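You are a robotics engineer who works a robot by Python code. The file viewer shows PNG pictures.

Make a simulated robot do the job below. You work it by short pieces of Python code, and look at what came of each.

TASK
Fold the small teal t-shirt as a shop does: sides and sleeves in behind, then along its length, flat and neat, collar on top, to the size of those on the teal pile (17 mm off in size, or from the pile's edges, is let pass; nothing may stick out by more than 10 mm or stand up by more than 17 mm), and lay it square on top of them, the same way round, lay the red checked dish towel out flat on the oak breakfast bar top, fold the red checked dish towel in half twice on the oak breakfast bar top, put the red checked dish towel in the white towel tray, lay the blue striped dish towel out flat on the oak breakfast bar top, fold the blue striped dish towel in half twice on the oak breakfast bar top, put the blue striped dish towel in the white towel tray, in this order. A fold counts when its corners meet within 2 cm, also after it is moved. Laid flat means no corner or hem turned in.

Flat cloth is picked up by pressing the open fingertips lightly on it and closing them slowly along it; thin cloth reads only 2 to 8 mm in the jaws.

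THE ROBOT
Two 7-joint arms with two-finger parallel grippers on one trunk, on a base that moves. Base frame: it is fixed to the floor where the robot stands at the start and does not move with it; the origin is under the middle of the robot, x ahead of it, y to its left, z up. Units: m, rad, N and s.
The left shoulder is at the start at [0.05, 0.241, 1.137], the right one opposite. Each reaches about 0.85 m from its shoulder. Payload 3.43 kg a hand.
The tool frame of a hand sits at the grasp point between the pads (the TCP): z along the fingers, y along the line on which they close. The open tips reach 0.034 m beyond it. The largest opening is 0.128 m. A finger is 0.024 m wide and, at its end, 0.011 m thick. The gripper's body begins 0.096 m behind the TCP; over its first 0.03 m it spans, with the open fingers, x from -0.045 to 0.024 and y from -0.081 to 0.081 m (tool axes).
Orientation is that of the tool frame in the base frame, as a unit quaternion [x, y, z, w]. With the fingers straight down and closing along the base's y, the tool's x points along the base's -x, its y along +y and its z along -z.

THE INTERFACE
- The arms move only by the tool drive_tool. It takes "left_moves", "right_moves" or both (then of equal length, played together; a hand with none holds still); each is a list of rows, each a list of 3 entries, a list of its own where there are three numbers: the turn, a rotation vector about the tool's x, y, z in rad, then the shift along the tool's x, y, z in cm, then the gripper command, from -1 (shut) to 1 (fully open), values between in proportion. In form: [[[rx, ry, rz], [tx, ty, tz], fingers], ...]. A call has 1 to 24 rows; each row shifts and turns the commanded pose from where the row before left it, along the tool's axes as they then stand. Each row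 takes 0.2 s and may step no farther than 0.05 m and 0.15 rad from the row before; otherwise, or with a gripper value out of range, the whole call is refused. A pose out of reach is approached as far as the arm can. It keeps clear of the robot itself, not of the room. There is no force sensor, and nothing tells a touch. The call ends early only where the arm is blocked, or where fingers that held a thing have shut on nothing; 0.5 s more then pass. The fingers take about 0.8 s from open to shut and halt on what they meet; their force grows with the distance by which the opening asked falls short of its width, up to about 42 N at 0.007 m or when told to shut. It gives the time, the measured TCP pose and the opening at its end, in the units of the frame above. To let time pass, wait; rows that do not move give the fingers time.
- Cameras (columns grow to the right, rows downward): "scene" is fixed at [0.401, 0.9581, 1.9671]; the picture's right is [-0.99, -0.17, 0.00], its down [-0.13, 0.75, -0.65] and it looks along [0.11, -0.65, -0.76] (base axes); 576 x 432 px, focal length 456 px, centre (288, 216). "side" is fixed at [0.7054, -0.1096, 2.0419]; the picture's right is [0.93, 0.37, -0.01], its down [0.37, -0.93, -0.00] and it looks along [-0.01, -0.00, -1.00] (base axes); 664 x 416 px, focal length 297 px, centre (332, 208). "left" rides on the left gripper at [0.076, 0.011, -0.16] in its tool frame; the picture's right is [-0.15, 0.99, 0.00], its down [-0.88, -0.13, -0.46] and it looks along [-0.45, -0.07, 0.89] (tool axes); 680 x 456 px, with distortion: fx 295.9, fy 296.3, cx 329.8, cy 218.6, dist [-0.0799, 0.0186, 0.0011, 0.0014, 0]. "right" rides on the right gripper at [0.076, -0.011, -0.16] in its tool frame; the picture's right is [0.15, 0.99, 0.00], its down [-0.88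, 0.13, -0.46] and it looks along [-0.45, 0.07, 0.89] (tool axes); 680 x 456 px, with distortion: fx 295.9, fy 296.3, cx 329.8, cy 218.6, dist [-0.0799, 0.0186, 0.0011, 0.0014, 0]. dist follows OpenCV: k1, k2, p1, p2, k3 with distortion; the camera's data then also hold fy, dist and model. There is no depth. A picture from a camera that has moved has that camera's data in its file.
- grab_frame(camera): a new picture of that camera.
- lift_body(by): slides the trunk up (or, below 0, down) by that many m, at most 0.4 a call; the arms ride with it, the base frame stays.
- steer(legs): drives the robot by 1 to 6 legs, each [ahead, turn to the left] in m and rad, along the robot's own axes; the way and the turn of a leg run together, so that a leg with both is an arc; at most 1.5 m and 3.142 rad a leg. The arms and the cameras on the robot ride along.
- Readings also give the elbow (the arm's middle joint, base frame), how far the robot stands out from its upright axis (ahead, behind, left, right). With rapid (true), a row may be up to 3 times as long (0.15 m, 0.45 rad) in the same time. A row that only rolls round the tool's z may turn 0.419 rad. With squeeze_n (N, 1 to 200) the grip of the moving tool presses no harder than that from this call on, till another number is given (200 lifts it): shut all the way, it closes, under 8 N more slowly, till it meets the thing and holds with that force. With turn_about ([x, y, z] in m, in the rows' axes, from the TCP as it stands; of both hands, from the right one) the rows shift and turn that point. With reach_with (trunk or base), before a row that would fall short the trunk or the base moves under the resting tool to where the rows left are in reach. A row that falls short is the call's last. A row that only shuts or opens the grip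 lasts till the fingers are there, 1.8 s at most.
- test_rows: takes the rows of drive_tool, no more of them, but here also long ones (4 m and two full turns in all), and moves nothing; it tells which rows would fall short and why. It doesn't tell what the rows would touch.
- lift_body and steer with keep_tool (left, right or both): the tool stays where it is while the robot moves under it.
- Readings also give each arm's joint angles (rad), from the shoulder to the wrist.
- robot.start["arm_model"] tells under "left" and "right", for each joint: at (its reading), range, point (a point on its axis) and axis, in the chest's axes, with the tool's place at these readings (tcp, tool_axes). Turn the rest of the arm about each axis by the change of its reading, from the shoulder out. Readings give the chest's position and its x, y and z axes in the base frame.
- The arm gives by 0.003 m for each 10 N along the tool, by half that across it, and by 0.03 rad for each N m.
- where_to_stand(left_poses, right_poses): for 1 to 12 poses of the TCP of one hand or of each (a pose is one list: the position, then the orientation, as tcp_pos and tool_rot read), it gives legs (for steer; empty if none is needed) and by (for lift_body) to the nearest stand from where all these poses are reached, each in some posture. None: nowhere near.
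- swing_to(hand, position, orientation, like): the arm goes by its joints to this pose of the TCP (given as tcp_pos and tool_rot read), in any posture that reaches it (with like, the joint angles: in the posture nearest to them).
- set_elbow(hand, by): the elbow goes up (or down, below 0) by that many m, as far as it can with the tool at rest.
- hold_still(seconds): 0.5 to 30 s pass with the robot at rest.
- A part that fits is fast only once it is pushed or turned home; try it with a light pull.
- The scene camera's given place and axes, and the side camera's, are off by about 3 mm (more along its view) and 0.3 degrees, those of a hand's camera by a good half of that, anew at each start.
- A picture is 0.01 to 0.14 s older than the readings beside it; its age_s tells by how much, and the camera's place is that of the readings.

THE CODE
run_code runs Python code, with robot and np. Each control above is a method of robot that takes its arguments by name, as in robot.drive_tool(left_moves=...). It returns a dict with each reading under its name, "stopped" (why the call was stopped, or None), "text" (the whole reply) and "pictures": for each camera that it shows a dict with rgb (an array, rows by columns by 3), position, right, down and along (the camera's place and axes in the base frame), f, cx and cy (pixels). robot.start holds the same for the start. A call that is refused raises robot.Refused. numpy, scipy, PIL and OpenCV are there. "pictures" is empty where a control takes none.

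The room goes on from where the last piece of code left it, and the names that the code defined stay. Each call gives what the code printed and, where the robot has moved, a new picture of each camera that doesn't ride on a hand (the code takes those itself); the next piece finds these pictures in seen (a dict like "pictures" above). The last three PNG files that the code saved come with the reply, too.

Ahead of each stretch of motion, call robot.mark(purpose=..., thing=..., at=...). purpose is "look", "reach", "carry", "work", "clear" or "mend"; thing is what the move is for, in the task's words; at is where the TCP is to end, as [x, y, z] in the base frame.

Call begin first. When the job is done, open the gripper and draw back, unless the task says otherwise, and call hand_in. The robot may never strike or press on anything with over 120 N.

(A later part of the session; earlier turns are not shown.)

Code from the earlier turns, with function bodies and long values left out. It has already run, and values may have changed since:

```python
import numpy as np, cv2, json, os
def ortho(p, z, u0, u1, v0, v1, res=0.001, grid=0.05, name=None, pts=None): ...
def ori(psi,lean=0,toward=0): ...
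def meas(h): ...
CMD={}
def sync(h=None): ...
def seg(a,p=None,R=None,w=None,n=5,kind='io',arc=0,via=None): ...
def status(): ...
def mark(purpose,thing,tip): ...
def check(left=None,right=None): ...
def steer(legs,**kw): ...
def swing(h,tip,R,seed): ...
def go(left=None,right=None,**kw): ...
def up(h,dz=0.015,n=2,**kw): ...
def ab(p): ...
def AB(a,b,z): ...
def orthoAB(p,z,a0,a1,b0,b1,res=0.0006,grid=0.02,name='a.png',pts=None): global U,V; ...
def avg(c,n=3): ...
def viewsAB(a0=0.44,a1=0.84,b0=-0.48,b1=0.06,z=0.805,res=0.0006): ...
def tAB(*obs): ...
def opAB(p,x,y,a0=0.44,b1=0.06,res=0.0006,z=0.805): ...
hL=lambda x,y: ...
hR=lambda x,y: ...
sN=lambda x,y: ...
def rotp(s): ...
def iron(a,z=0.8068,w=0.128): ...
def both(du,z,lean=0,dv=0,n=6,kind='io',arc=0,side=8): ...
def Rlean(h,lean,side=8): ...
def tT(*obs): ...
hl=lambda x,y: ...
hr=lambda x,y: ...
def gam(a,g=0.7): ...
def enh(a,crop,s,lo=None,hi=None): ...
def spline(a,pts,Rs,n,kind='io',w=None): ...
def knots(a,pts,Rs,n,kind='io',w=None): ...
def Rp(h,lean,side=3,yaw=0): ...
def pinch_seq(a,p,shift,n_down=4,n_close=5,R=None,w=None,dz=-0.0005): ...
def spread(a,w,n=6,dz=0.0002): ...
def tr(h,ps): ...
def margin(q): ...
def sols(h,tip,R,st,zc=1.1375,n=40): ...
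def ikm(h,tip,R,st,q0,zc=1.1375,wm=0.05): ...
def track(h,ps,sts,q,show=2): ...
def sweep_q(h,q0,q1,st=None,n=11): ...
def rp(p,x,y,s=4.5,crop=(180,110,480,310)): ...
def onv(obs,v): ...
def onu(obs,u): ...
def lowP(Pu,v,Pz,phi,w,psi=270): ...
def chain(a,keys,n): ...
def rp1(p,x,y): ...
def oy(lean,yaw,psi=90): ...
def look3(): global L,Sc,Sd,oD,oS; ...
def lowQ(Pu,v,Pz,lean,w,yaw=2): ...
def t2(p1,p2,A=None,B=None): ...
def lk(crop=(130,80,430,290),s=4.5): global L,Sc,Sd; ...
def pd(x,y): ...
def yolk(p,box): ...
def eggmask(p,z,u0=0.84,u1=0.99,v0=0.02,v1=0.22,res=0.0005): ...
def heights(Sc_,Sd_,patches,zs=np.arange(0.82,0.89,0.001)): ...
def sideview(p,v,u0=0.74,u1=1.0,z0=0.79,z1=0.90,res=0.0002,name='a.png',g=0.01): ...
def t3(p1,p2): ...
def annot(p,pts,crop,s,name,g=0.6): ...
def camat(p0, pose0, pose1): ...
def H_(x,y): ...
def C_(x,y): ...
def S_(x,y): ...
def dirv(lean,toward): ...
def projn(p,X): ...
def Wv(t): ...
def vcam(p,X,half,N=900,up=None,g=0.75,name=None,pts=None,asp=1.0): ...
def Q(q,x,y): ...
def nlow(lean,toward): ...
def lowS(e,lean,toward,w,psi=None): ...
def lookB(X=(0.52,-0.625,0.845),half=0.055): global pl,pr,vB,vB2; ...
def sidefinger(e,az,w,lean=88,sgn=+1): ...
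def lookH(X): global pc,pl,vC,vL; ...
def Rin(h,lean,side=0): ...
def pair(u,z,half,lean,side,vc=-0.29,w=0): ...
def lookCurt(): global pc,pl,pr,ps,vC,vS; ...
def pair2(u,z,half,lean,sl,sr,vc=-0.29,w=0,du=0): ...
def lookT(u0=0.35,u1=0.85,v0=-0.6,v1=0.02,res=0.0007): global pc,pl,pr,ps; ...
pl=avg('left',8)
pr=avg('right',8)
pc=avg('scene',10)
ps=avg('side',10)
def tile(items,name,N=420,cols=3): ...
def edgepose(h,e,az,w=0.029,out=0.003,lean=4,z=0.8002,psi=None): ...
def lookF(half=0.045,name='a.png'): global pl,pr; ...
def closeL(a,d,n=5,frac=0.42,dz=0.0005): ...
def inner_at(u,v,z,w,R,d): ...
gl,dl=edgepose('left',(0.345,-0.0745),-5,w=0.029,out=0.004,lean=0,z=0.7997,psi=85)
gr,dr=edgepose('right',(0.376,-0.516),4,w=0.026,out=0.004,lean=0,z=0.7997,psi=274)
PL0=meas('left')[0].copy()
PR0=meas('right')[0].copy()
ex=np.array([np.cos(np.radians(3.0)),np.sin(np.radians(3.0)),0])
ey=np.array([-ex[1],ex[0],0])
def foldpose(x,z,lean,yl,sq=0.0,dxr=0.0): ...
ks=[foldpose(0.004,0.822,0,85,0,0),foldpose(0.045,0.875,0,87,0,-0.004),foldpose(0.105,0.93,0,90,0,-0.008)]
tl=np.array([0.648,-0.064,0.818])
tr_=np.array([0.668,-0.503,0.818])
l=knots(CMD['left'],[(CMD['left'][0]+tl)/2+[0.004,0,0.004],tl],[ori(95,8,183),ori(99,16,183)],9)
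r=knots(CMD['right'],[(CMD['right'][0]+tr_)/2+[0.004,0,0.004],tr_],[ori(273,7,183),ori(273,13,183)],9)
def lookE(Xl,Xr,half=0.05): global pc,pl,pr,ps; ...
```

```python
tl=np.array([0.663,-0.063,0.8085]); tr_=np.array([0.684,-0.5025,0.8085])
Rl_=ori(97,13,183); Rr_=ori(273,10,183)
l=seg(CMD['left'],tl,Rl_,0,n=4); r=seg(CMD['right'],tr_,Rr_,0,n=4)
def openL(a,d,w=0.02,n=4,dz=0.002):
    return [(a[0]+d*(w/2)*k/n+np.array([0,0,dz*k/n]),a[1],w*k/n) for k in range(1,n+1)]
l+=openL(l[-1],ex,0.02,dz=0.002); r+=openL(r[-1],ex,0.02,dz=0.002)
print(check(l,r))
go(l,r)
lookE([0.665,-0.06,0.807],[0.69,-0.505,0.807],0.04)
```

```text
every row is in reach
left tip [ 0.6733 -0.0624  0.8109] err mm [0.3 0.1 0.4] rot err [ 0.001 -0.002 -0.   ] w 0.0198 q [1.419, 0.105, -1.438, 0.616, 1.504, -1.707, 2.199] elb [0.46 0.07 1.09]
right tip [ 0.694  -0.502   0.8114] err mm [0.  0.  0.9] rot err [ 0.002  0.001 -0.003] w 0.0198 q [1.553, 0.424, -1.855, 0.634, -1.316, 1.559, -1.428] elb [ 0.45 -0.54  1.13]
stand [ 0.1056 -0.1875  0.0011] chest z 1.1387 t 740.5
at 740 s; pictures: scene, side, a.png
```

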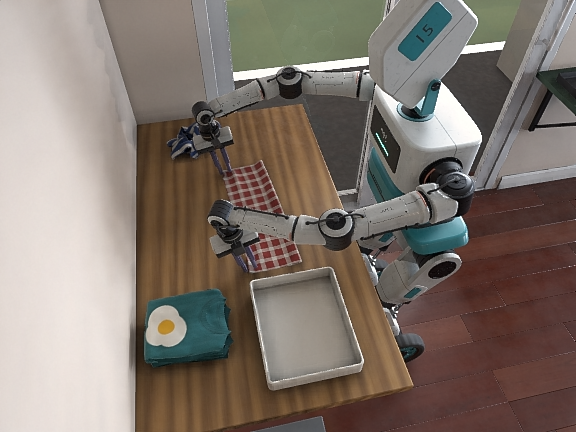

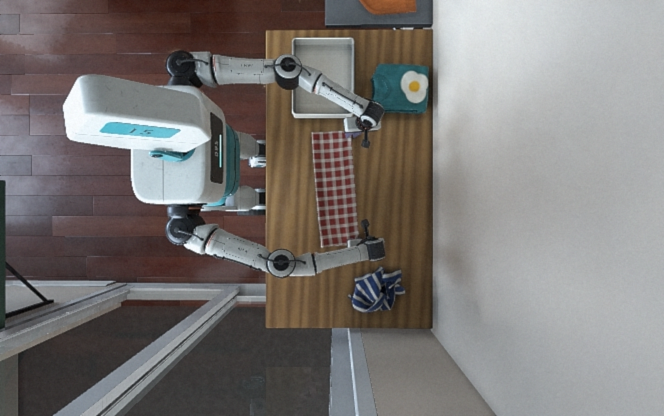

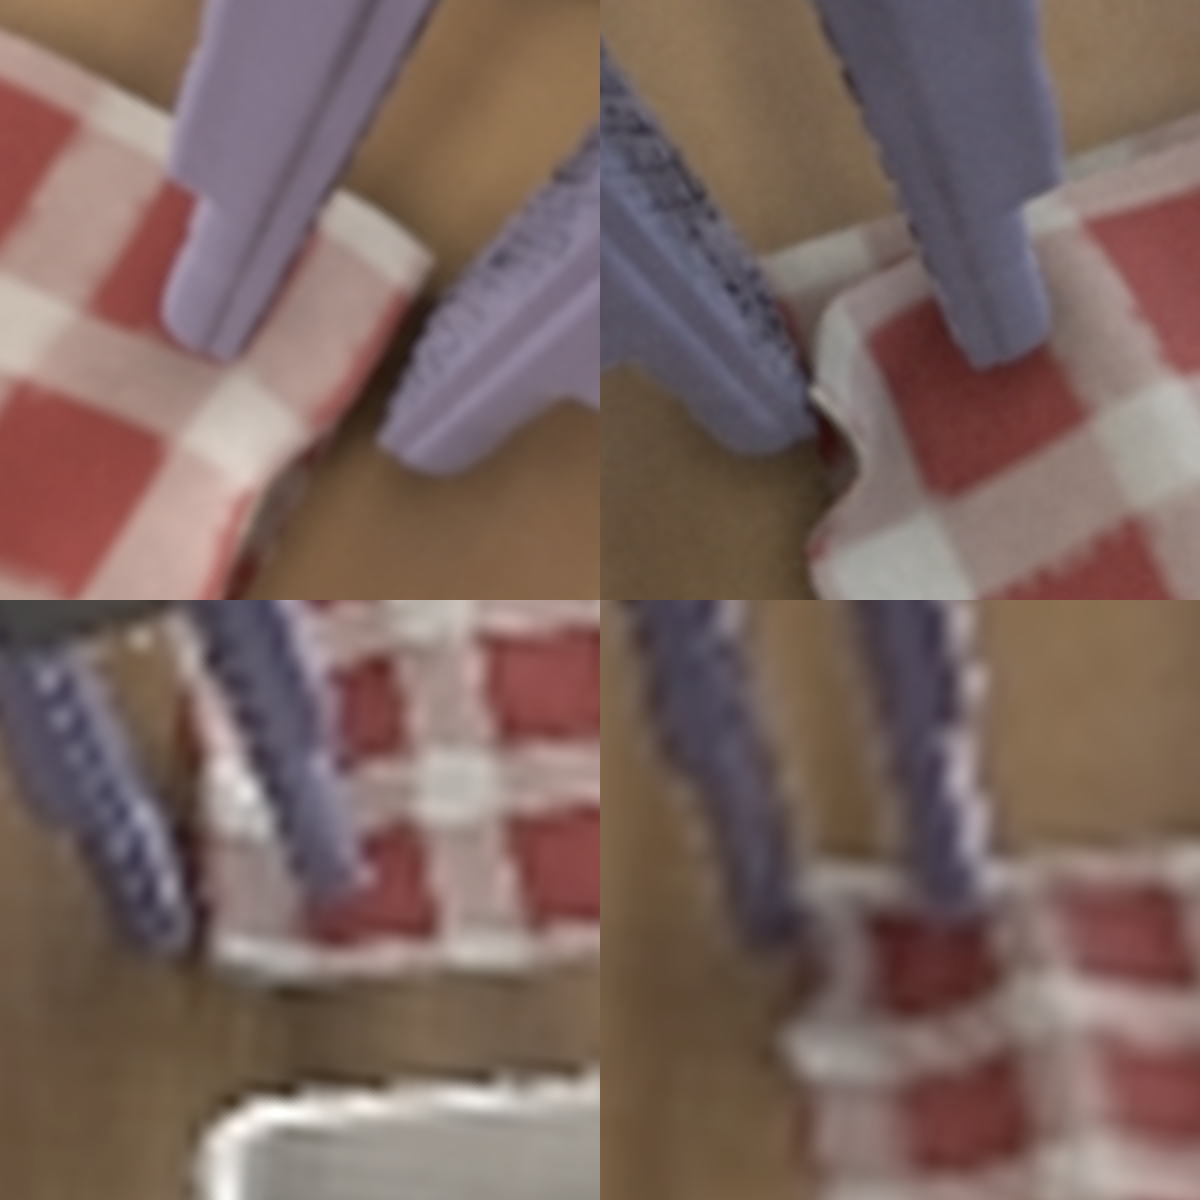

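```python
mark('clear','red checked dish towel',[0.63,-0.50,0.87])
r=seg(CMD['right'],CMD['right'][0]+[0.008,0,0.003],ori(273,5,183),0.036,n=3,kind='l')
r+=spline(r[-1],[r[-1][0]+[-0.003,0,0.035],np.array([0.60,-0.512,0.87])],[ori(265,4,183),ori(183,0,0)],11,w=[0.036,0.036])
l=seg(CMD['left'],CMD['left'][0]+[0.001,0,0.015],ori(97,11,183),0.026,n=3,kind='l')
l+=spline(l[-1],[l[-1][0]+[-0.01,0.005,0.05],np.array([0.60,0.12,0.97])],[ori(90,8,183),ori(10,5,270)],11,w=[0.03,0.04])
print(check(l,r))
go(l,r)
steer([[0.045,0]]); sync(); status()
pr=avg('right',5); ps=avg('side',5); pl=avg('left',4); pc=avg('scene',5)
ortho(pr,0.804,0.50,0.76,-0.60,-0.40,res=0.0003,grid=0.02,name='a.png')
ortho(ps,0.803,0.45,0.78,-0.58,0.0,res=0.0006,name='b.png')
vcam(pc,[0.6,-0.28,0.8],0.2,900,name='c.png')
```

```text
every row is in reach
left tip [0.6    0.1201 0.97  ] err mm [-0.   0.1  0. ] rot err [ 0.002 -0.003 -0.002] w 0.0397 q [1.569, 0.925, -1.251, 1.545, 1.632, -1.838, 0.806] elb [0.36 0.29 1.14]
right tip [ 0.6003 -0.5119  0.8702] err mm [0.3 0.1 0.2] rot err [ 0.002 -0.    -0.004] w 0.0357 q [1.855, 0.946, -1.969, 1.609, -1.408, 1.401, 0.572] elb [ 0.35 -0.67  1.19]
stand [ 0.1056 -0.1875  0.0011] chest z 1.1395 t 745.5
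left tip [0.6452 0.1196 0.9707] err mm [0. 0. 0.] rot err [0. 0. 0.] w 0.0397 q [1.571, 0.925, -1.25, 1.545, 1.632, -1.84, 0.81] elb [0.4  0.29 1.15]
right tip [ 0.6458 -0.5117  0.8709] err mm [0. 0. 0.] rot err [0. 0. 0.] w 0.0357 q [1.857, 0.946, -1.967, 1.609, -1.407, 1.403, 0.571] elb [ 0.39 -0.67  1.19]
stand [ 0.1498 -0.1888  0.0081] chest z 1.1395 t 746.7
at 747 s; pictures: scene, side, a.png, b.png, c.png
```

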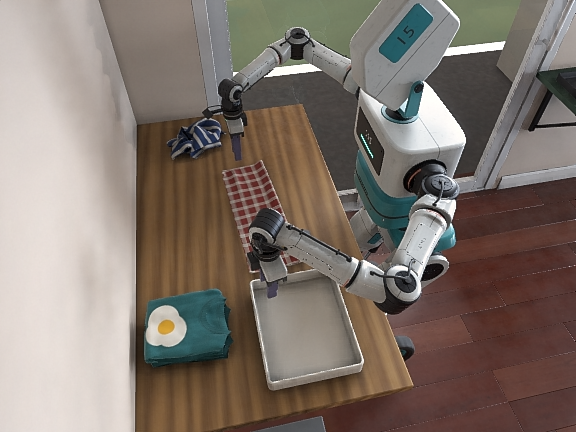

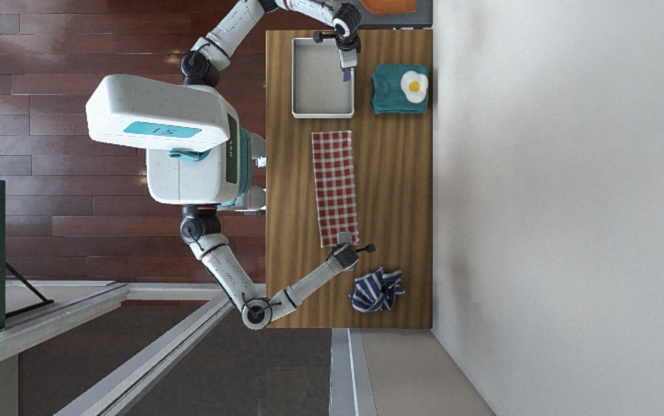

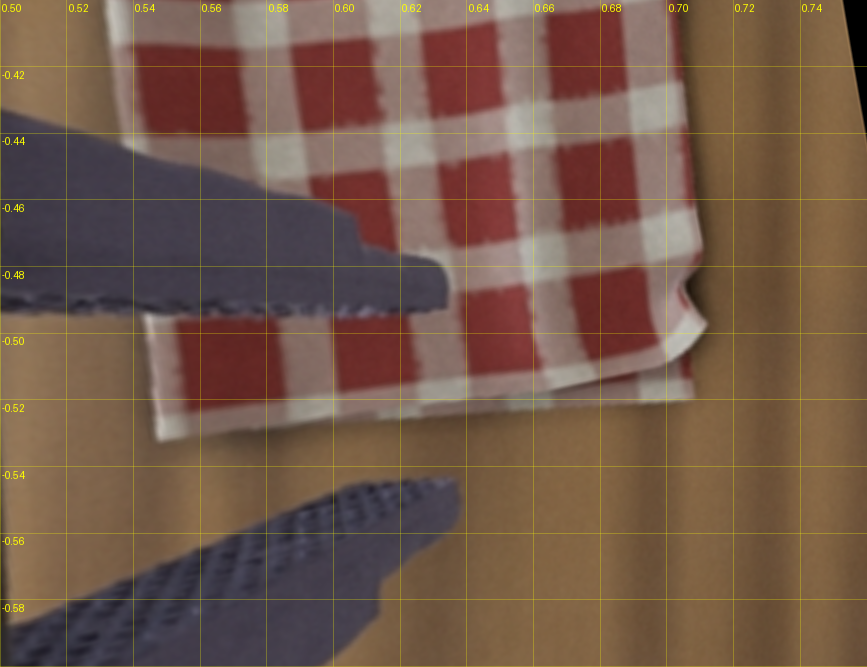

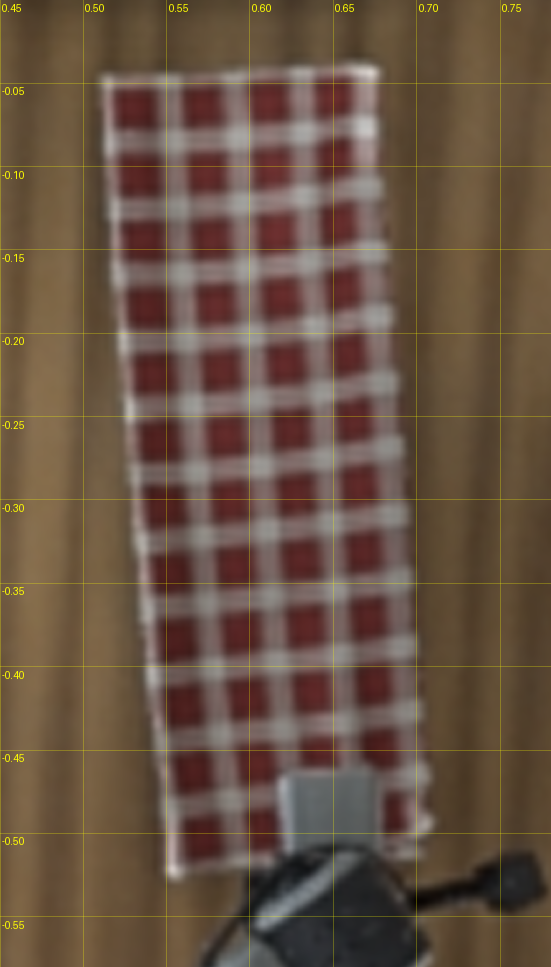

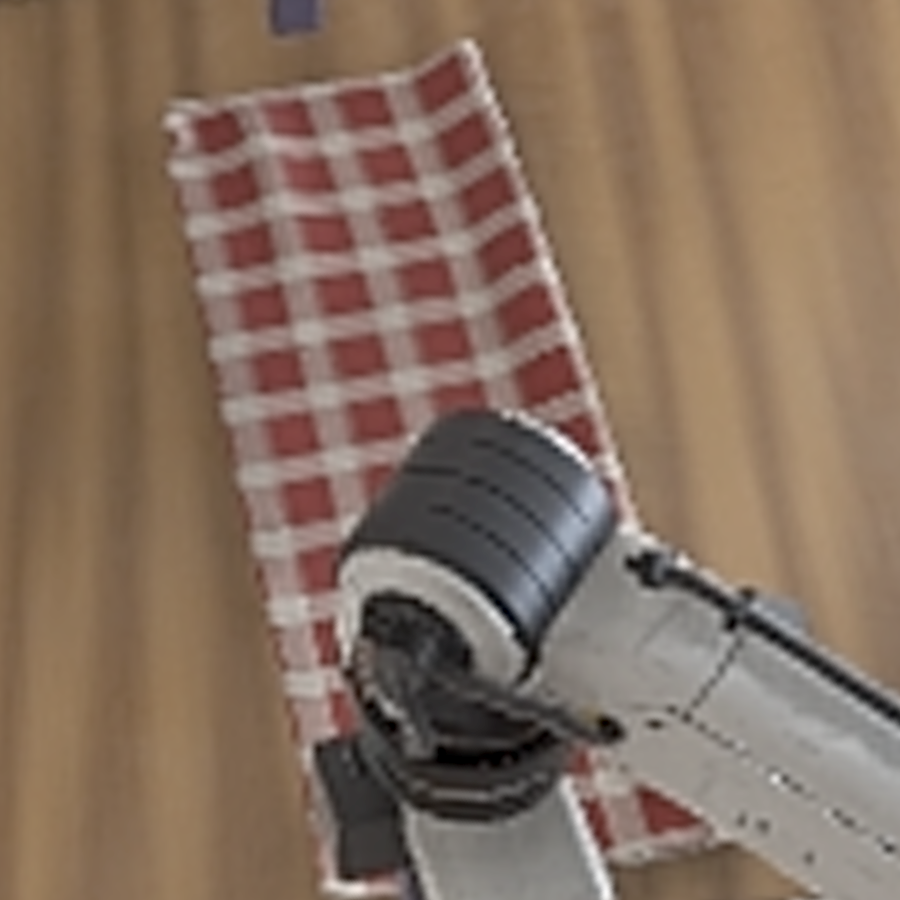

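```python
pr=avg('right',8); pc=avg('scene',10); ps=avg('side',10); pl=avg('left',6)
X=[0.70,-0.50,0.808]
q1=vcam(pr,X,0.035,700,up=[0,1,0],name='a.png'); q2=vcam(pc,X,0.035,700,name='b.png')
tile([(pl,[0.67,-0.05,0.805],0.05,None),(pl,[0.52,-0.05,0.805],0.05,None),(pl,[0.58,-0.2,0.805],0.12,None)],'c.png',N=450)
```

```text
at 747 s; pictures: a.png, b.png, c.png
```

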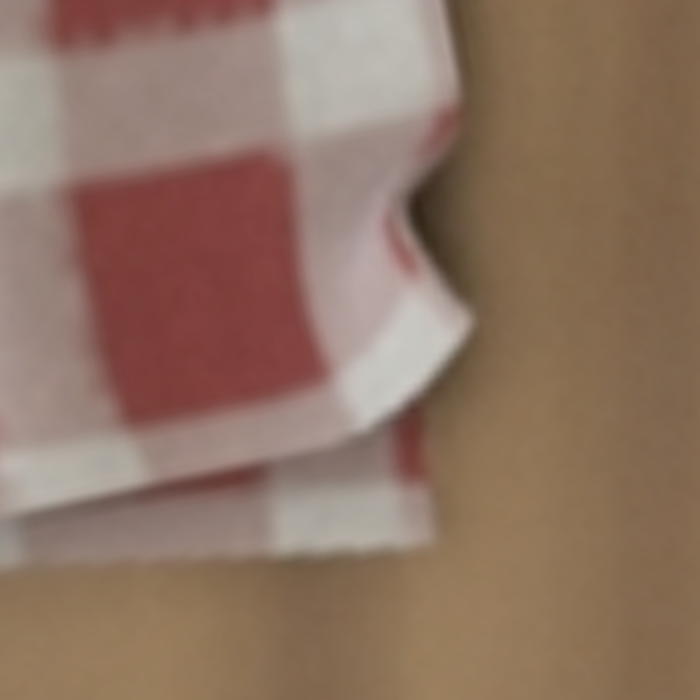

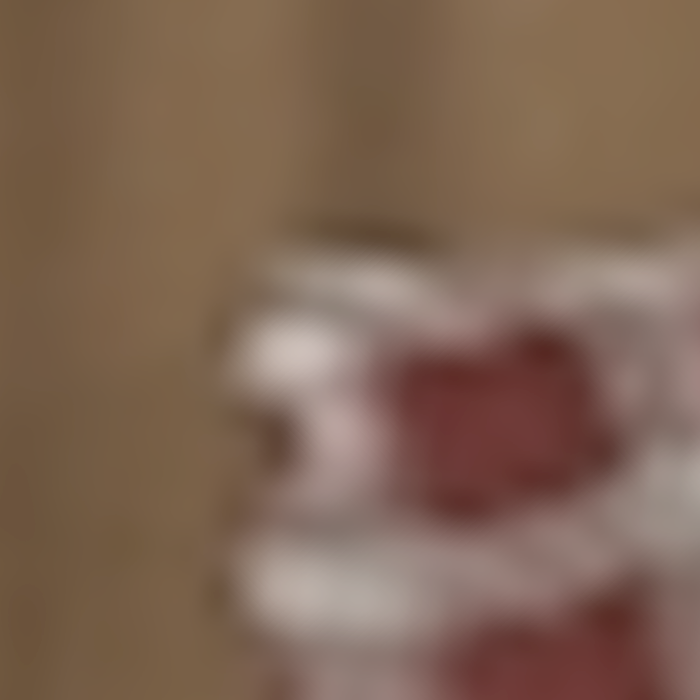

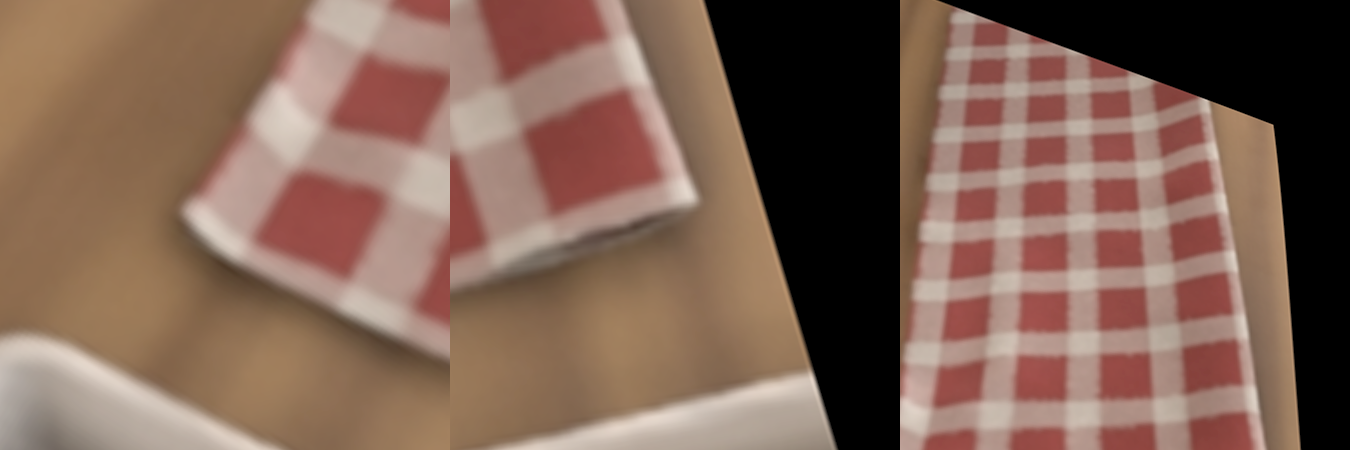

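```python
mark('work','red checked dish towel, smooth corner',[0.70,-0.48,0.806])
Rr_=ori(184,3,94)
w=0.036
def outer_at(u,v,z): return np.array([u-0.0015,v+0.011+w/2,z+0.001])
r=spline(CMD['right'],[outer_at(0.697,-0.474,0.825),outer_at(0.698,-0.477,0.8045)],[Rr_,Rr_],7,w=[w,w])
r+=seg(r[-1],outer_at(0.70,-0.500,0.8040),Rr_,w,n=5)
r+=seg(r[-1],outer_at(0.695,-0.505,0.825),Rr_,w,n=3)
r+=seg(r[-1],np.array([0.635,-0.509,0.835]),ori(185,3,95),w,n=4)
print(check(None,r))
go(None,r)
pr=avg('right',5)
ortho(pr,0.804,0.52,0.74,-0.58,-0.42,res=0.00025,grid=0.02,name='a.png')
```

```text
every row is in reach
left tip [0.6453 0.1196 0.971 ] err mm [ 0.1 -0.   0.3] rot err [-0.    -0.002  0.   ] w 0.0397 q [1.571, 0.925, -1.25, 1.545, 1.634, -1.841, 0.808] elb [0.4  0.29 1.15]
right tip [ 0.6353 -0.5089  0.8351] err mm [0.3 0.1 0.1] rot err [ 0.001 -0.002  0.   ] w 0.0357 q [1.785, 0.988, -1.976, 1.639, -1.419, 1.312, 0.522] elb [ 0.39 -0.68  1.17]
stand [ 0.1501 -0.1887  0.0081] chest z 1.1392 t 750.9
at 751 s; pictures: scene, side, a.png
```

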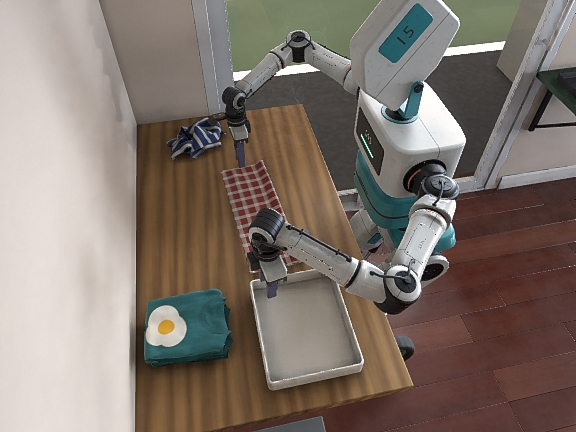

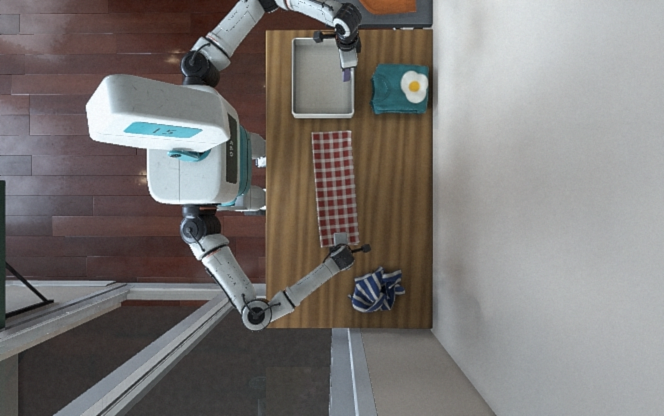

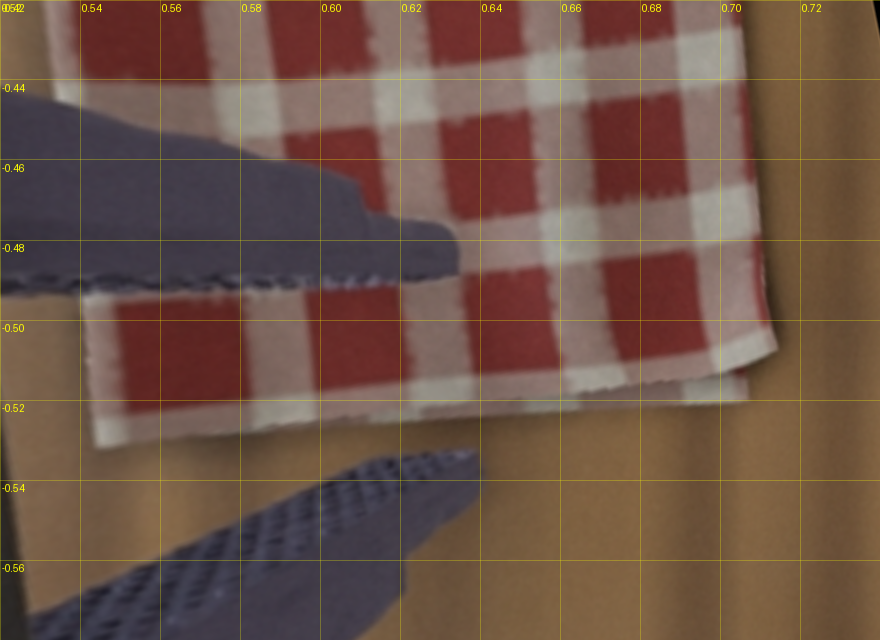

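```python
gr,dr=edgepose('right',(0.632,-0.5245),95,w=0.036,out=0.003,lean=2.5,z=0.8003,psi=185)
mark('reach','red checked dish towel, end of strip',gr[0])
r=seg(CMD['right'],gr[0],gr[1],gr[2],n=5)
r+=closeL(r[-1],dr,n=6,frac=0.42,dz=-0.0003)
go(None,r)
pr=avg('right',4); pc=avg('scene',5)
tile([(pr,CMD['right'][0],0.05,None),(pc,CMD['right'][0],0.1,None)],'a.png',N=640,cols=2)
```

```text
left tip [0.6449 0.1198 0.9709] err mm [-0.3  0.1  0.2] rot err [-0.    -0.002  0.   ] w 0.0397 q [1.571, 0.925, -1.25, 1.545, 1.634, -1.841, 0.808] elb [0.4  0.29 1.14]
right tip [ 0.63   -0.495   0.8021] err mm [ 0.6 -0.5  2.1] rot err [-0.001 -0.002 -0.002] w 0.003 q [1.719, 0.958, -1.988, 1.662, -1.473, 1.244, 0.583] elb [ 0.39 -0.67  1.16]
stand [ 0.1501 -0.1887  0.0081] chest z 1.1392 t 753.3
at 753 s; pictures: scene, side, a.png
```

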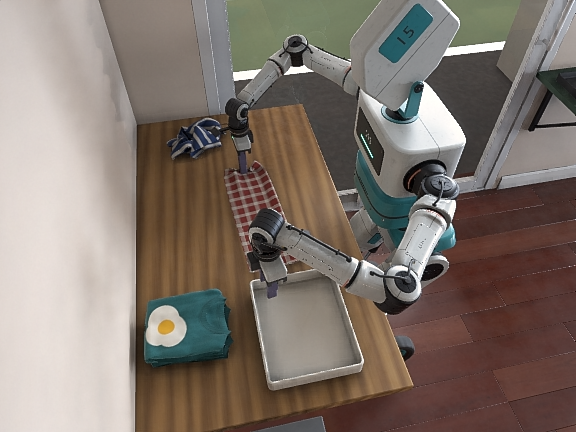

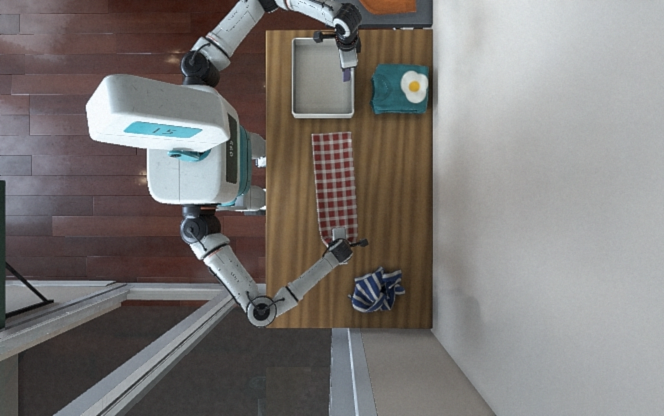

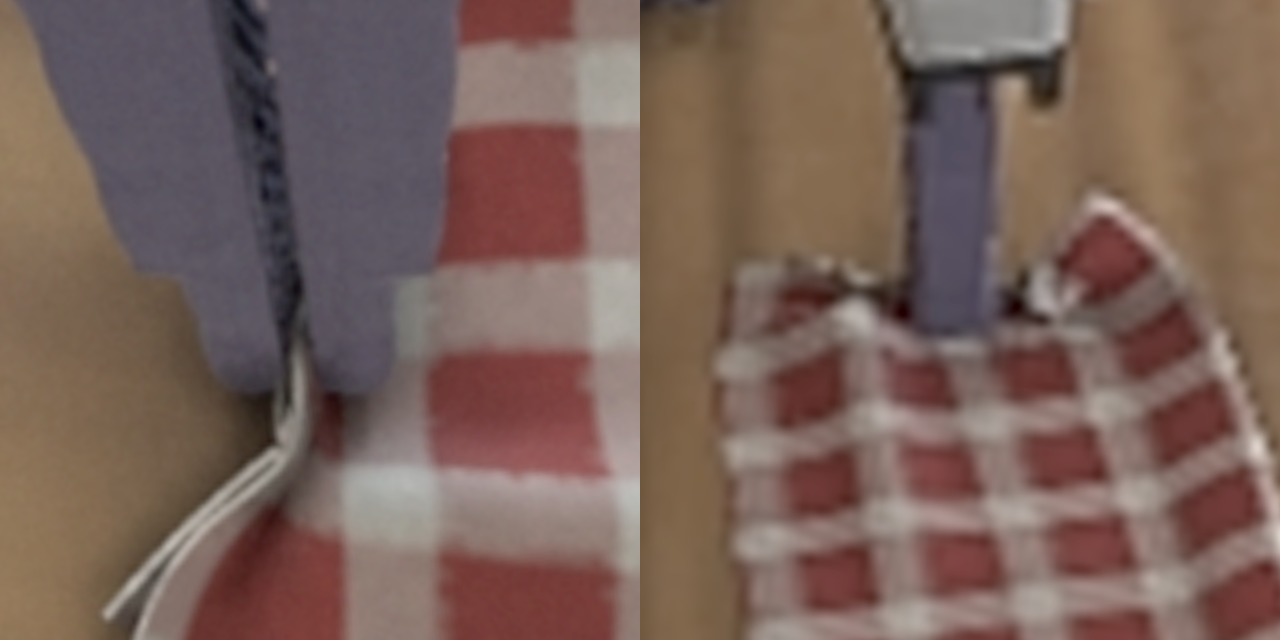

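```python
mark('work','red checked dish towel, second fold',[0.599,-0.07,0.812])
P0=CMD['right'][0].copy(); P1=np.array([0.599,-0.069,P0[2]])
def fp(s,z): q=P0+(P1-P0)*s; q[2]=z; return q
r=spline(CMD['right'],[fp(0.02,0.825),fp(0.2,0.90),fp(0.48,0.965),fp(0.74,0.91)],[ori(185,2,95),ori(185,3,95),ori(184,0,274),ori(184,8,274)],18)
print(check(None,r))
go(None,r)
def look2(X,half=0.12):
    global pl,pr,ps,pc
    pl=avg('left',4); pr=avg('right',4); pc=avg('scene',5); ps=avg('side',5)
    tile([(pl,X,half,None),(pr,X,half,None)],'a.png',N=700,cols=2)
    ortho(ps,0.803,0.45,0.78,-0.42,0.05,res=0.0006,name='b.png')
look2([0.6,-0.17,0.84],0.15)
```

```text
every row is in reach
left tip [0.6452 0.1194 0.971 ] err mm [-0.  -0.2  0.3] rot err [-0.    -0.002  0.   ] w 0.0397 q [1.569, 0.925, -1.25, 1.546, 1.632, -1.84, 0.808] elb [0.4  0.29 1.15]
right tip [ 0.6069 -0.1799  0.9095] err mm [ 0.  -0.2 -0.5] rot err [ 0.006  0.    -0.002] w 0.003 q [1.874, 0.04, -1.85, 1.386, -1.265, 1.504, 1.211] elb [ 0.5  -0.42  1.23]
stand [ 0.1501 -0.1887  0.0081] chest z 1.1401 t 757.4
at 758 s; pictures: scene, side, a.png, b.png
```

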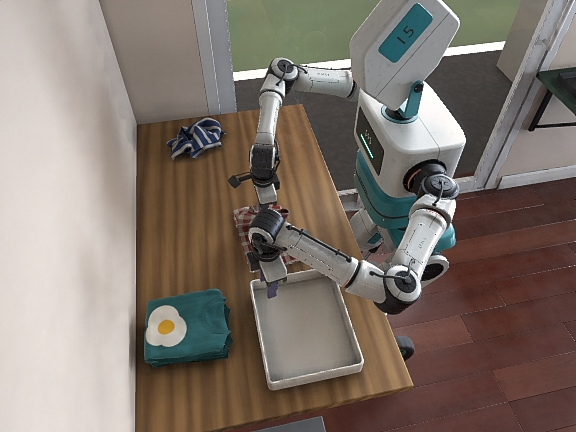

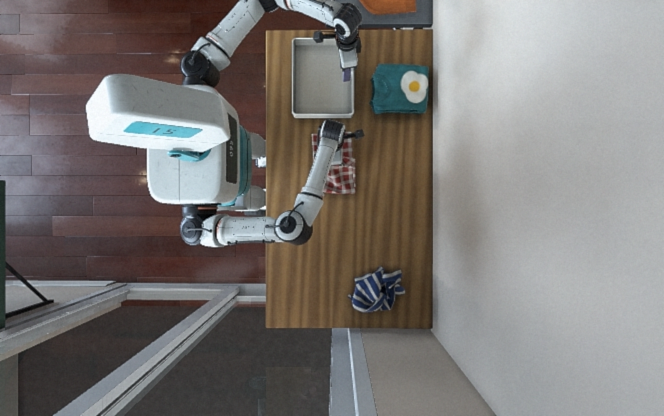

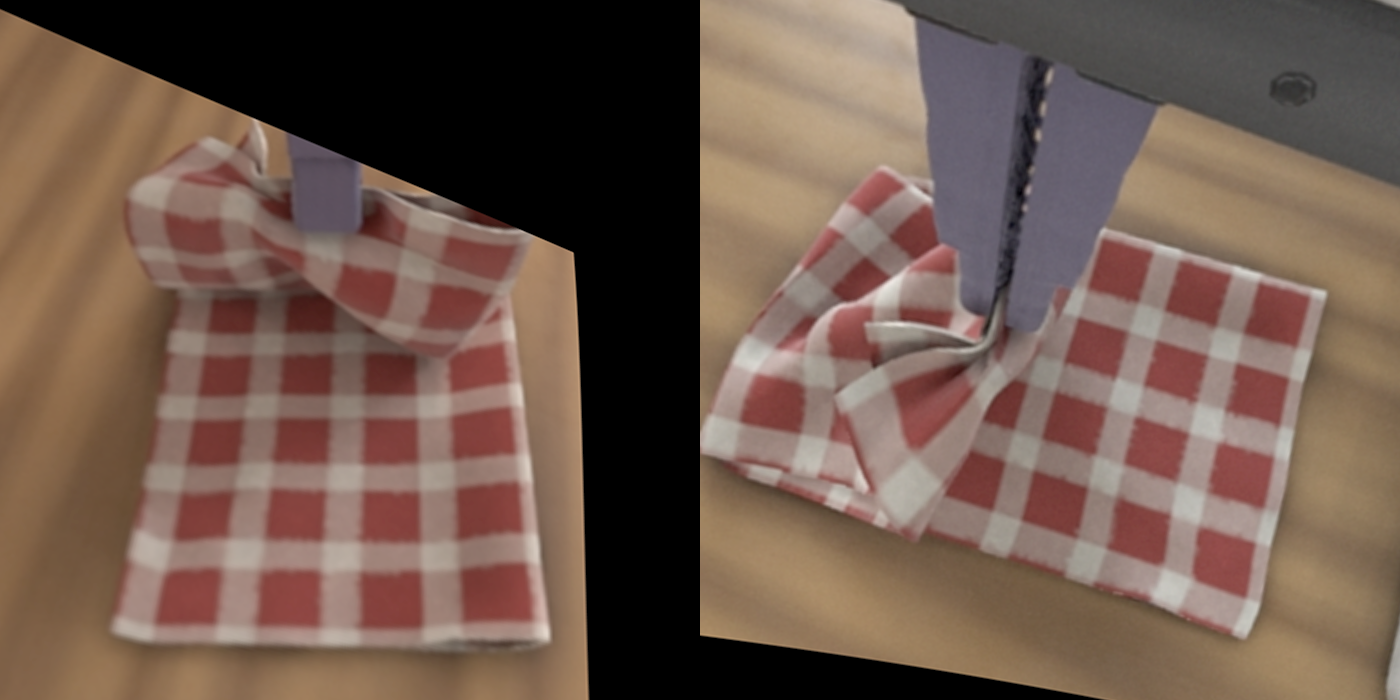

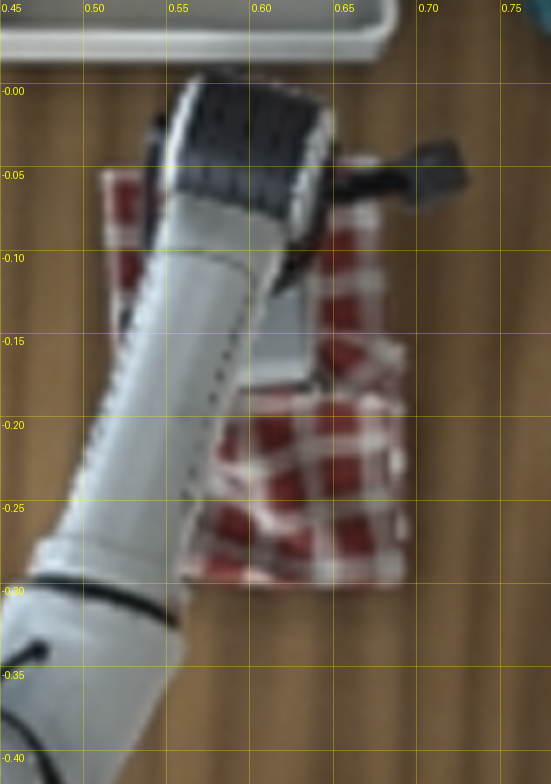

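```python
r=spline(CMD['right'],[np.array([0.602,-0.115,0.862]),np.array([0.598,-0.075,0.826])],[ori(184,14,274),ori(184,19,274)],10)
l=seg(CMD['left'],np.array([0.62,0.24,0.98]),ori(10,18,275),0.04,n=6); l+=[l[-1]]*4
print(check(l,r))
go(l,r)
look2([0.6,-0.13,0.82],0.14)
```

```text
right hand would fall short: row 7, 8, 9, 10 (row 7: the arm would meet the robot's body; short by 0.016 m and 0.017 rad; no clear posture reaches the last pose from here; it does with the tool turned by [0.227, 0.122, 0.0] rad about the base axes; with reach_with the robot looks for a place from which the rows are in reach)
Traceback (most recent call last):
  File "code287", line 4, in <module>
    go(l,r)
    ~~^^^^^
  File "code45", line 14, in go
    return _go(out.get('left'),out.get('right'),**kw)
  File "code16", line 14, in go
    if 'every row is in reach' not in t: raise RuntimeError('not run: '+t)
                                         ^^^^^^^^^^^^^^^^^^^^^^^^^^^^^^^^^
RuntimeError: not run: right hand would fall short: row 7, 8, 9, 10 (row 7: the arm would meet the robot's body; short by 0.016 m and 0.017 rad; no clear posture reaches the last pose from here; it does with the tool turned by [0.227, 0.122, 0.0] rad about the base axes; with reach_with the robot looks for a place from which the rows are in reach)
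at 758 s; pictures: scene, side
```

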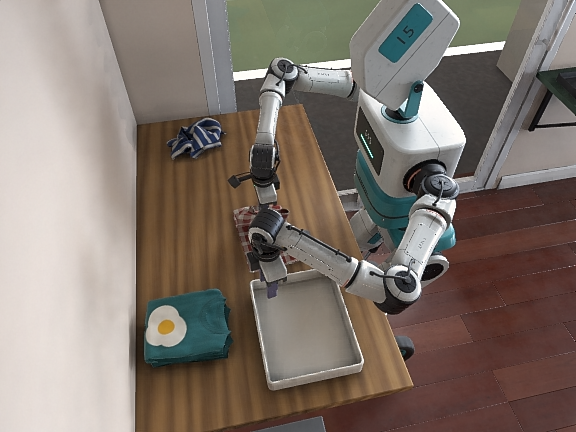

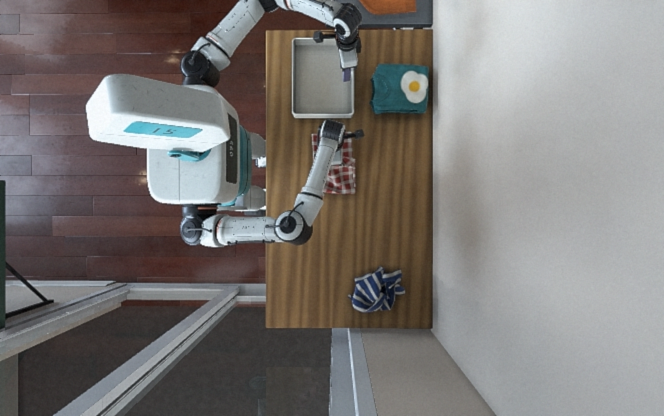

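```python
r=seg(CMD['right'],np.array([0.625,-0.168,0.872]),ori(175,13,265),0,n=5)
l=seg(CMD['left'],np.array([0.66,0.16,0.98]),ori(0,18,265),0.04,n=5)
go(l,r)
steer([[-0.012,0.18]]); sync(); status()
r=seg(CMD['right'],np.array([0.599,-0.075,0.826]),ori(184,20,274),0,n=6)
print(check(None,r))
go(None,r)
look2([0.6,-0.13,0.82],0.14)
```

```text
left tip [0.6601 0.1597 0.9807] err mm [ 0.1 -0.3  0.7] rot err [-0.001 -0.002 -0.002] w 0.0397 q [1.527, 0.976, -1.171, 1.279, 1.758, -1.836, 0.367] elb [0.39 0.3  1.14]
right tip [ 0.6251 -0.1683  0.8725] err mm [ 0.1 -0.3  0.5] rot err [-0.003 -0.004  0.002] w 0.003 q [1.791, -0.122, -1.923, 1.141, -1.276, 1.548, 1.278] elb [ 0.5  -0.37  1.2 ]
stand [ 0.1501 -0.1887  0.0081] chest z 1.1401 t 759.2
left tip [0.5764 0.2437 0.9803] err mm [0. 0. 0.] rot err [0. 0. 0.] w 0.0397 q [1.527, 0.977, -1.171, 1.285, 1.756, -1.834, 0.37] elb [0.28 0.33 1.14]
right tip [ 0.601  -0.0846  0.8723] err mm [0. 0. 0.] rot err [0. 0. 0.] w 0.003 q [1.787, -0.126, -1.922, 1.129, -1.272, 1.552, 1.272] elb [ 0.52 -0.31  1.2 ]
stand [ 0.1408 -0.1876  0.1861] chest z 1.1401 t 760.8
every row is in reach
left tip [0.5763 0.2437 0.9804] err mm [-0.1  0.   0.1] rot err [0. 0. 0.] w 0.0397 q [1.527, 0.976, -1.171, 1.285, 1.756, -1.834, 0.37] elb [0.28 0.33 1.14]
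right tip [ 0.5987 -0.075   0.826 ] err mm [-0.3 -0.   0. ] rot err [ 0.003 -0.     0.002] w 0.003 q [1.669, -0.3, -2.009, 0.892, -1.306, 1.604, 1.244] elb [ 0.5  -0.26  1.16]
stand [ 0.1408 -0.1876  0.1861] chest z 1.1401 t 762.5
at 762 s; pictures: scene, side, a.png, b.png
```

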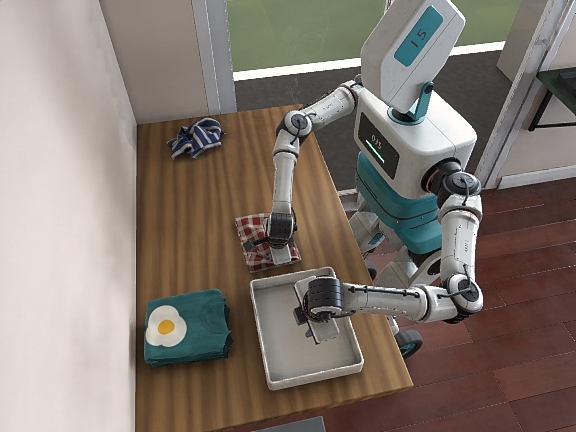

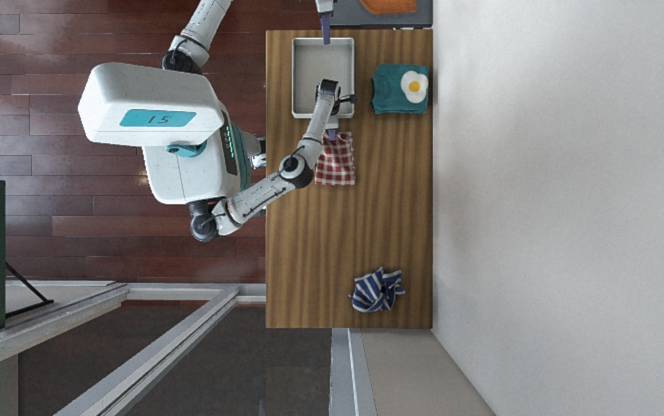

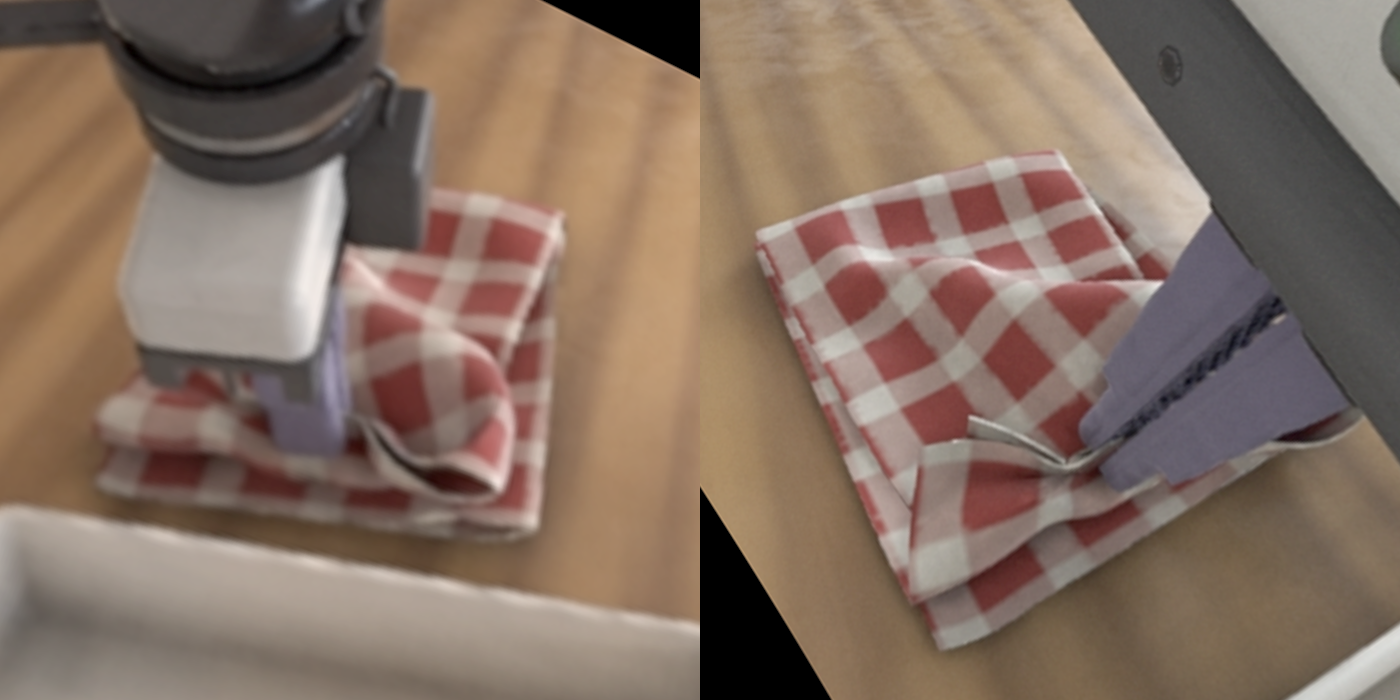

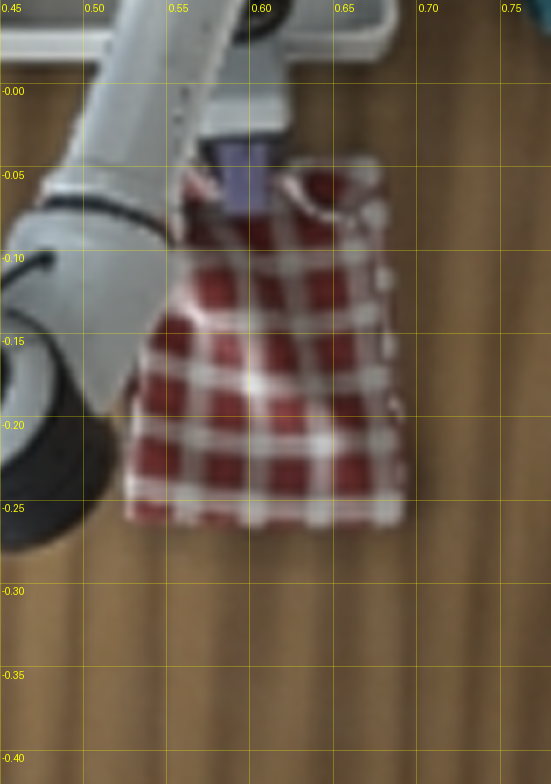

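```python
mark('mend','red checked dish towel, second fold',[0.60,-0.095,0.83])
r=spline(CMD['right'],[np.array([0.603,-0.13,0.915]),np.array([0.609,-0.235,0.995])],[ori(184,16,274),ori(184,12,274)],11)
print(check(None,r))
go(None,r)
look2([0.6,-0.19,0.87],0.16)
```

```text
every row is in reach
left tip [0.5762 0.2439 0.9802] err mm [-0.2  0.3 -0.1] rot err [ 0.     0.002 -0.   ] w 0.0397 q [1.527, 0.977, -1.171, 1.285, 1.756, -1.834, 0.37] elb [0.28 0.33 1.14]
right tip [ 0.609  -0.2353  0.9951] err mm [-0.  -0.3  0.1] rot err [-0.004 -0.     0.002] w 0.003 q [2.049, 0.377, -1.834, 1.574, -1.199, 1.702, 1.234] elb [ 0.51 -0.46  1.27]
stand [ 0.1408 -0.1876  0.1861] chest z 1.1401 t 765.2
at 766 s; pictures: scene, side, a.png, b.png
```

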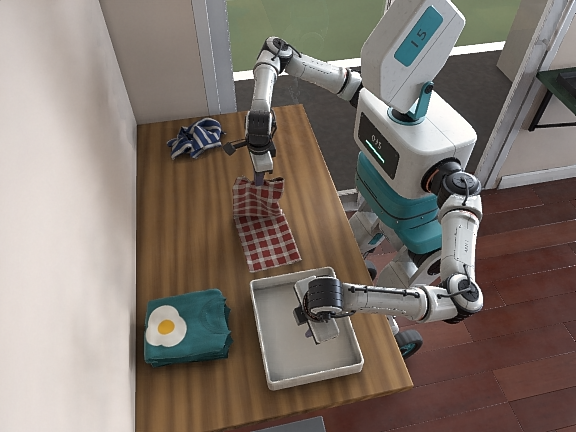

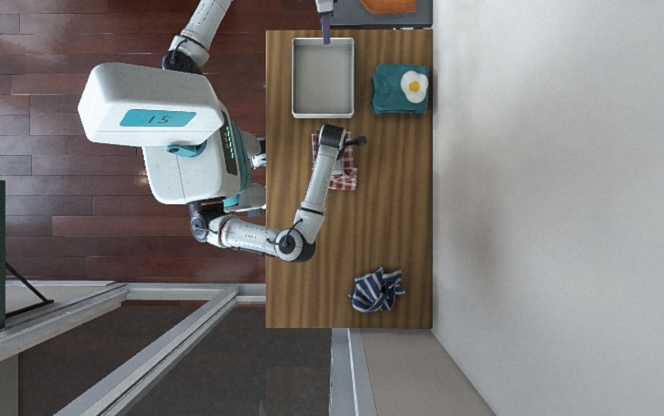

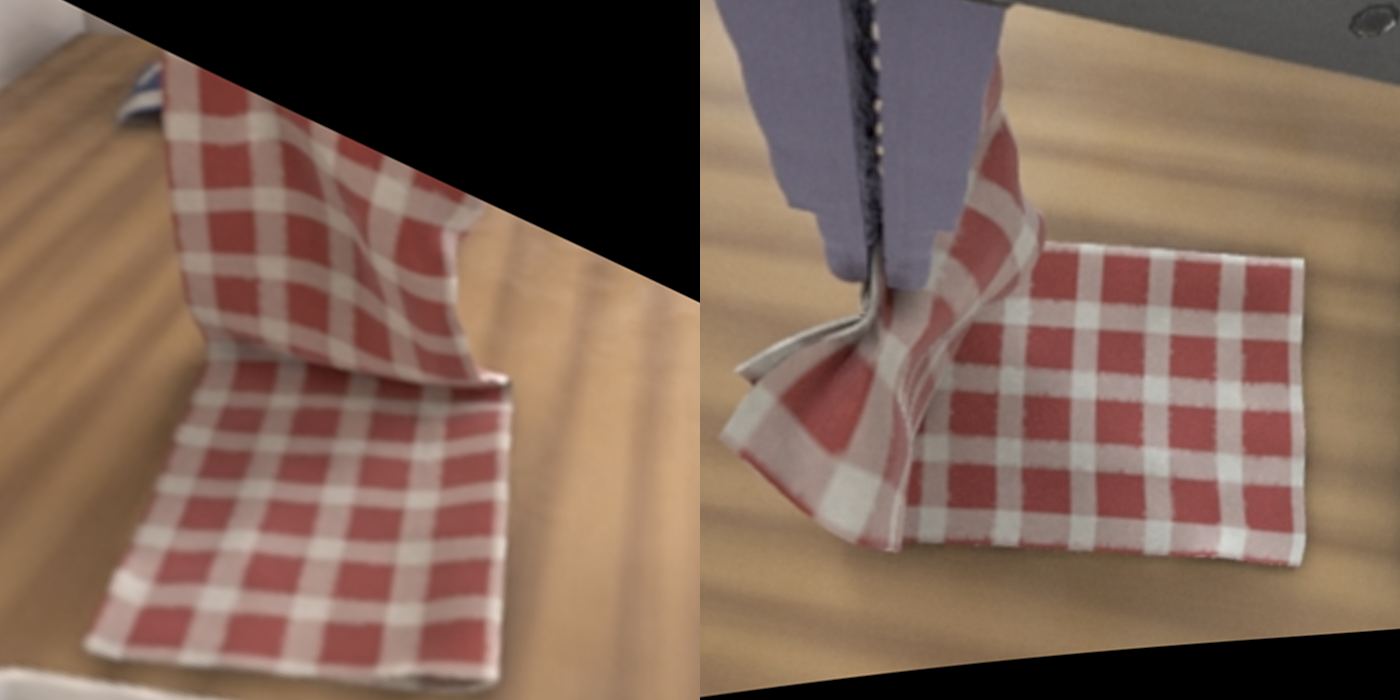

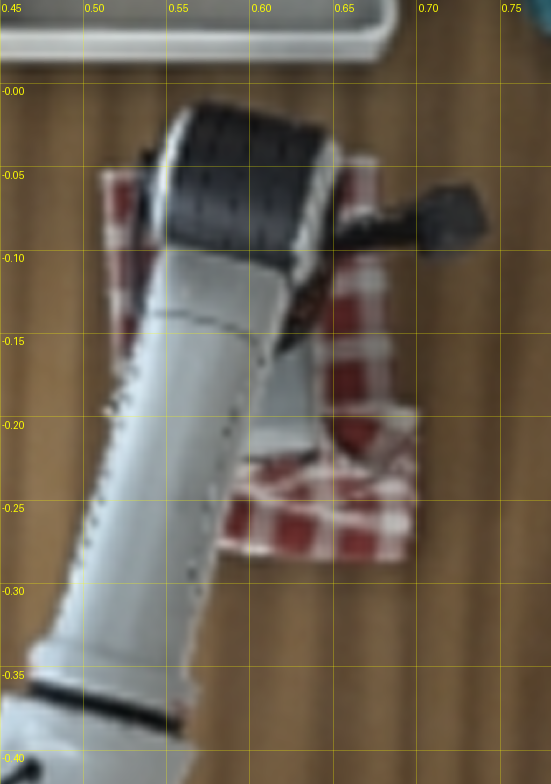

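```python
r=spline(CMD['right'],[np.array([0.616,-0.31,1.005]),np.array([0.618,-0.345,0.965])],[ori(184,10,274),ori(184,8,274)],8)
r+=spline(r[-1],[np.array([0.613,-0.29,0.945]),np.array([0.607,-0.20,0.925])],[ori(184,14,274),ori(184,22,274)],9)
print(check(None,r))
go(None,r)
look2([0.6,-0.19,0.85],0.16)
```

```text
every row is in reach
left tip [0.5762 0.2438 0.9802] err mm [-0.1  0.2 -0.1] rot err [0. 0. 0.] w 0.0397 q [1.527, 0.976, -1.171, 1.285, 1.756, -1.836, 0.37] elb [0.28 0.33 1.14]
right tip [ 0.6078 -0.2     0.9254] err mm [0.8 0.  0.4] rot err [ 0.004 -0.002  0.004] w 0.003 q [1.918, 0.127, -1.925, 1.424, -1.278, 1.702, 1.306] elb [ 0.52 -0.38  1.24]
stand [ 0.1408 -0.1876  0.1861] chest z 1.1396 t 770.6
at 771 s; pictures: scene, side, a.png, b.png
```

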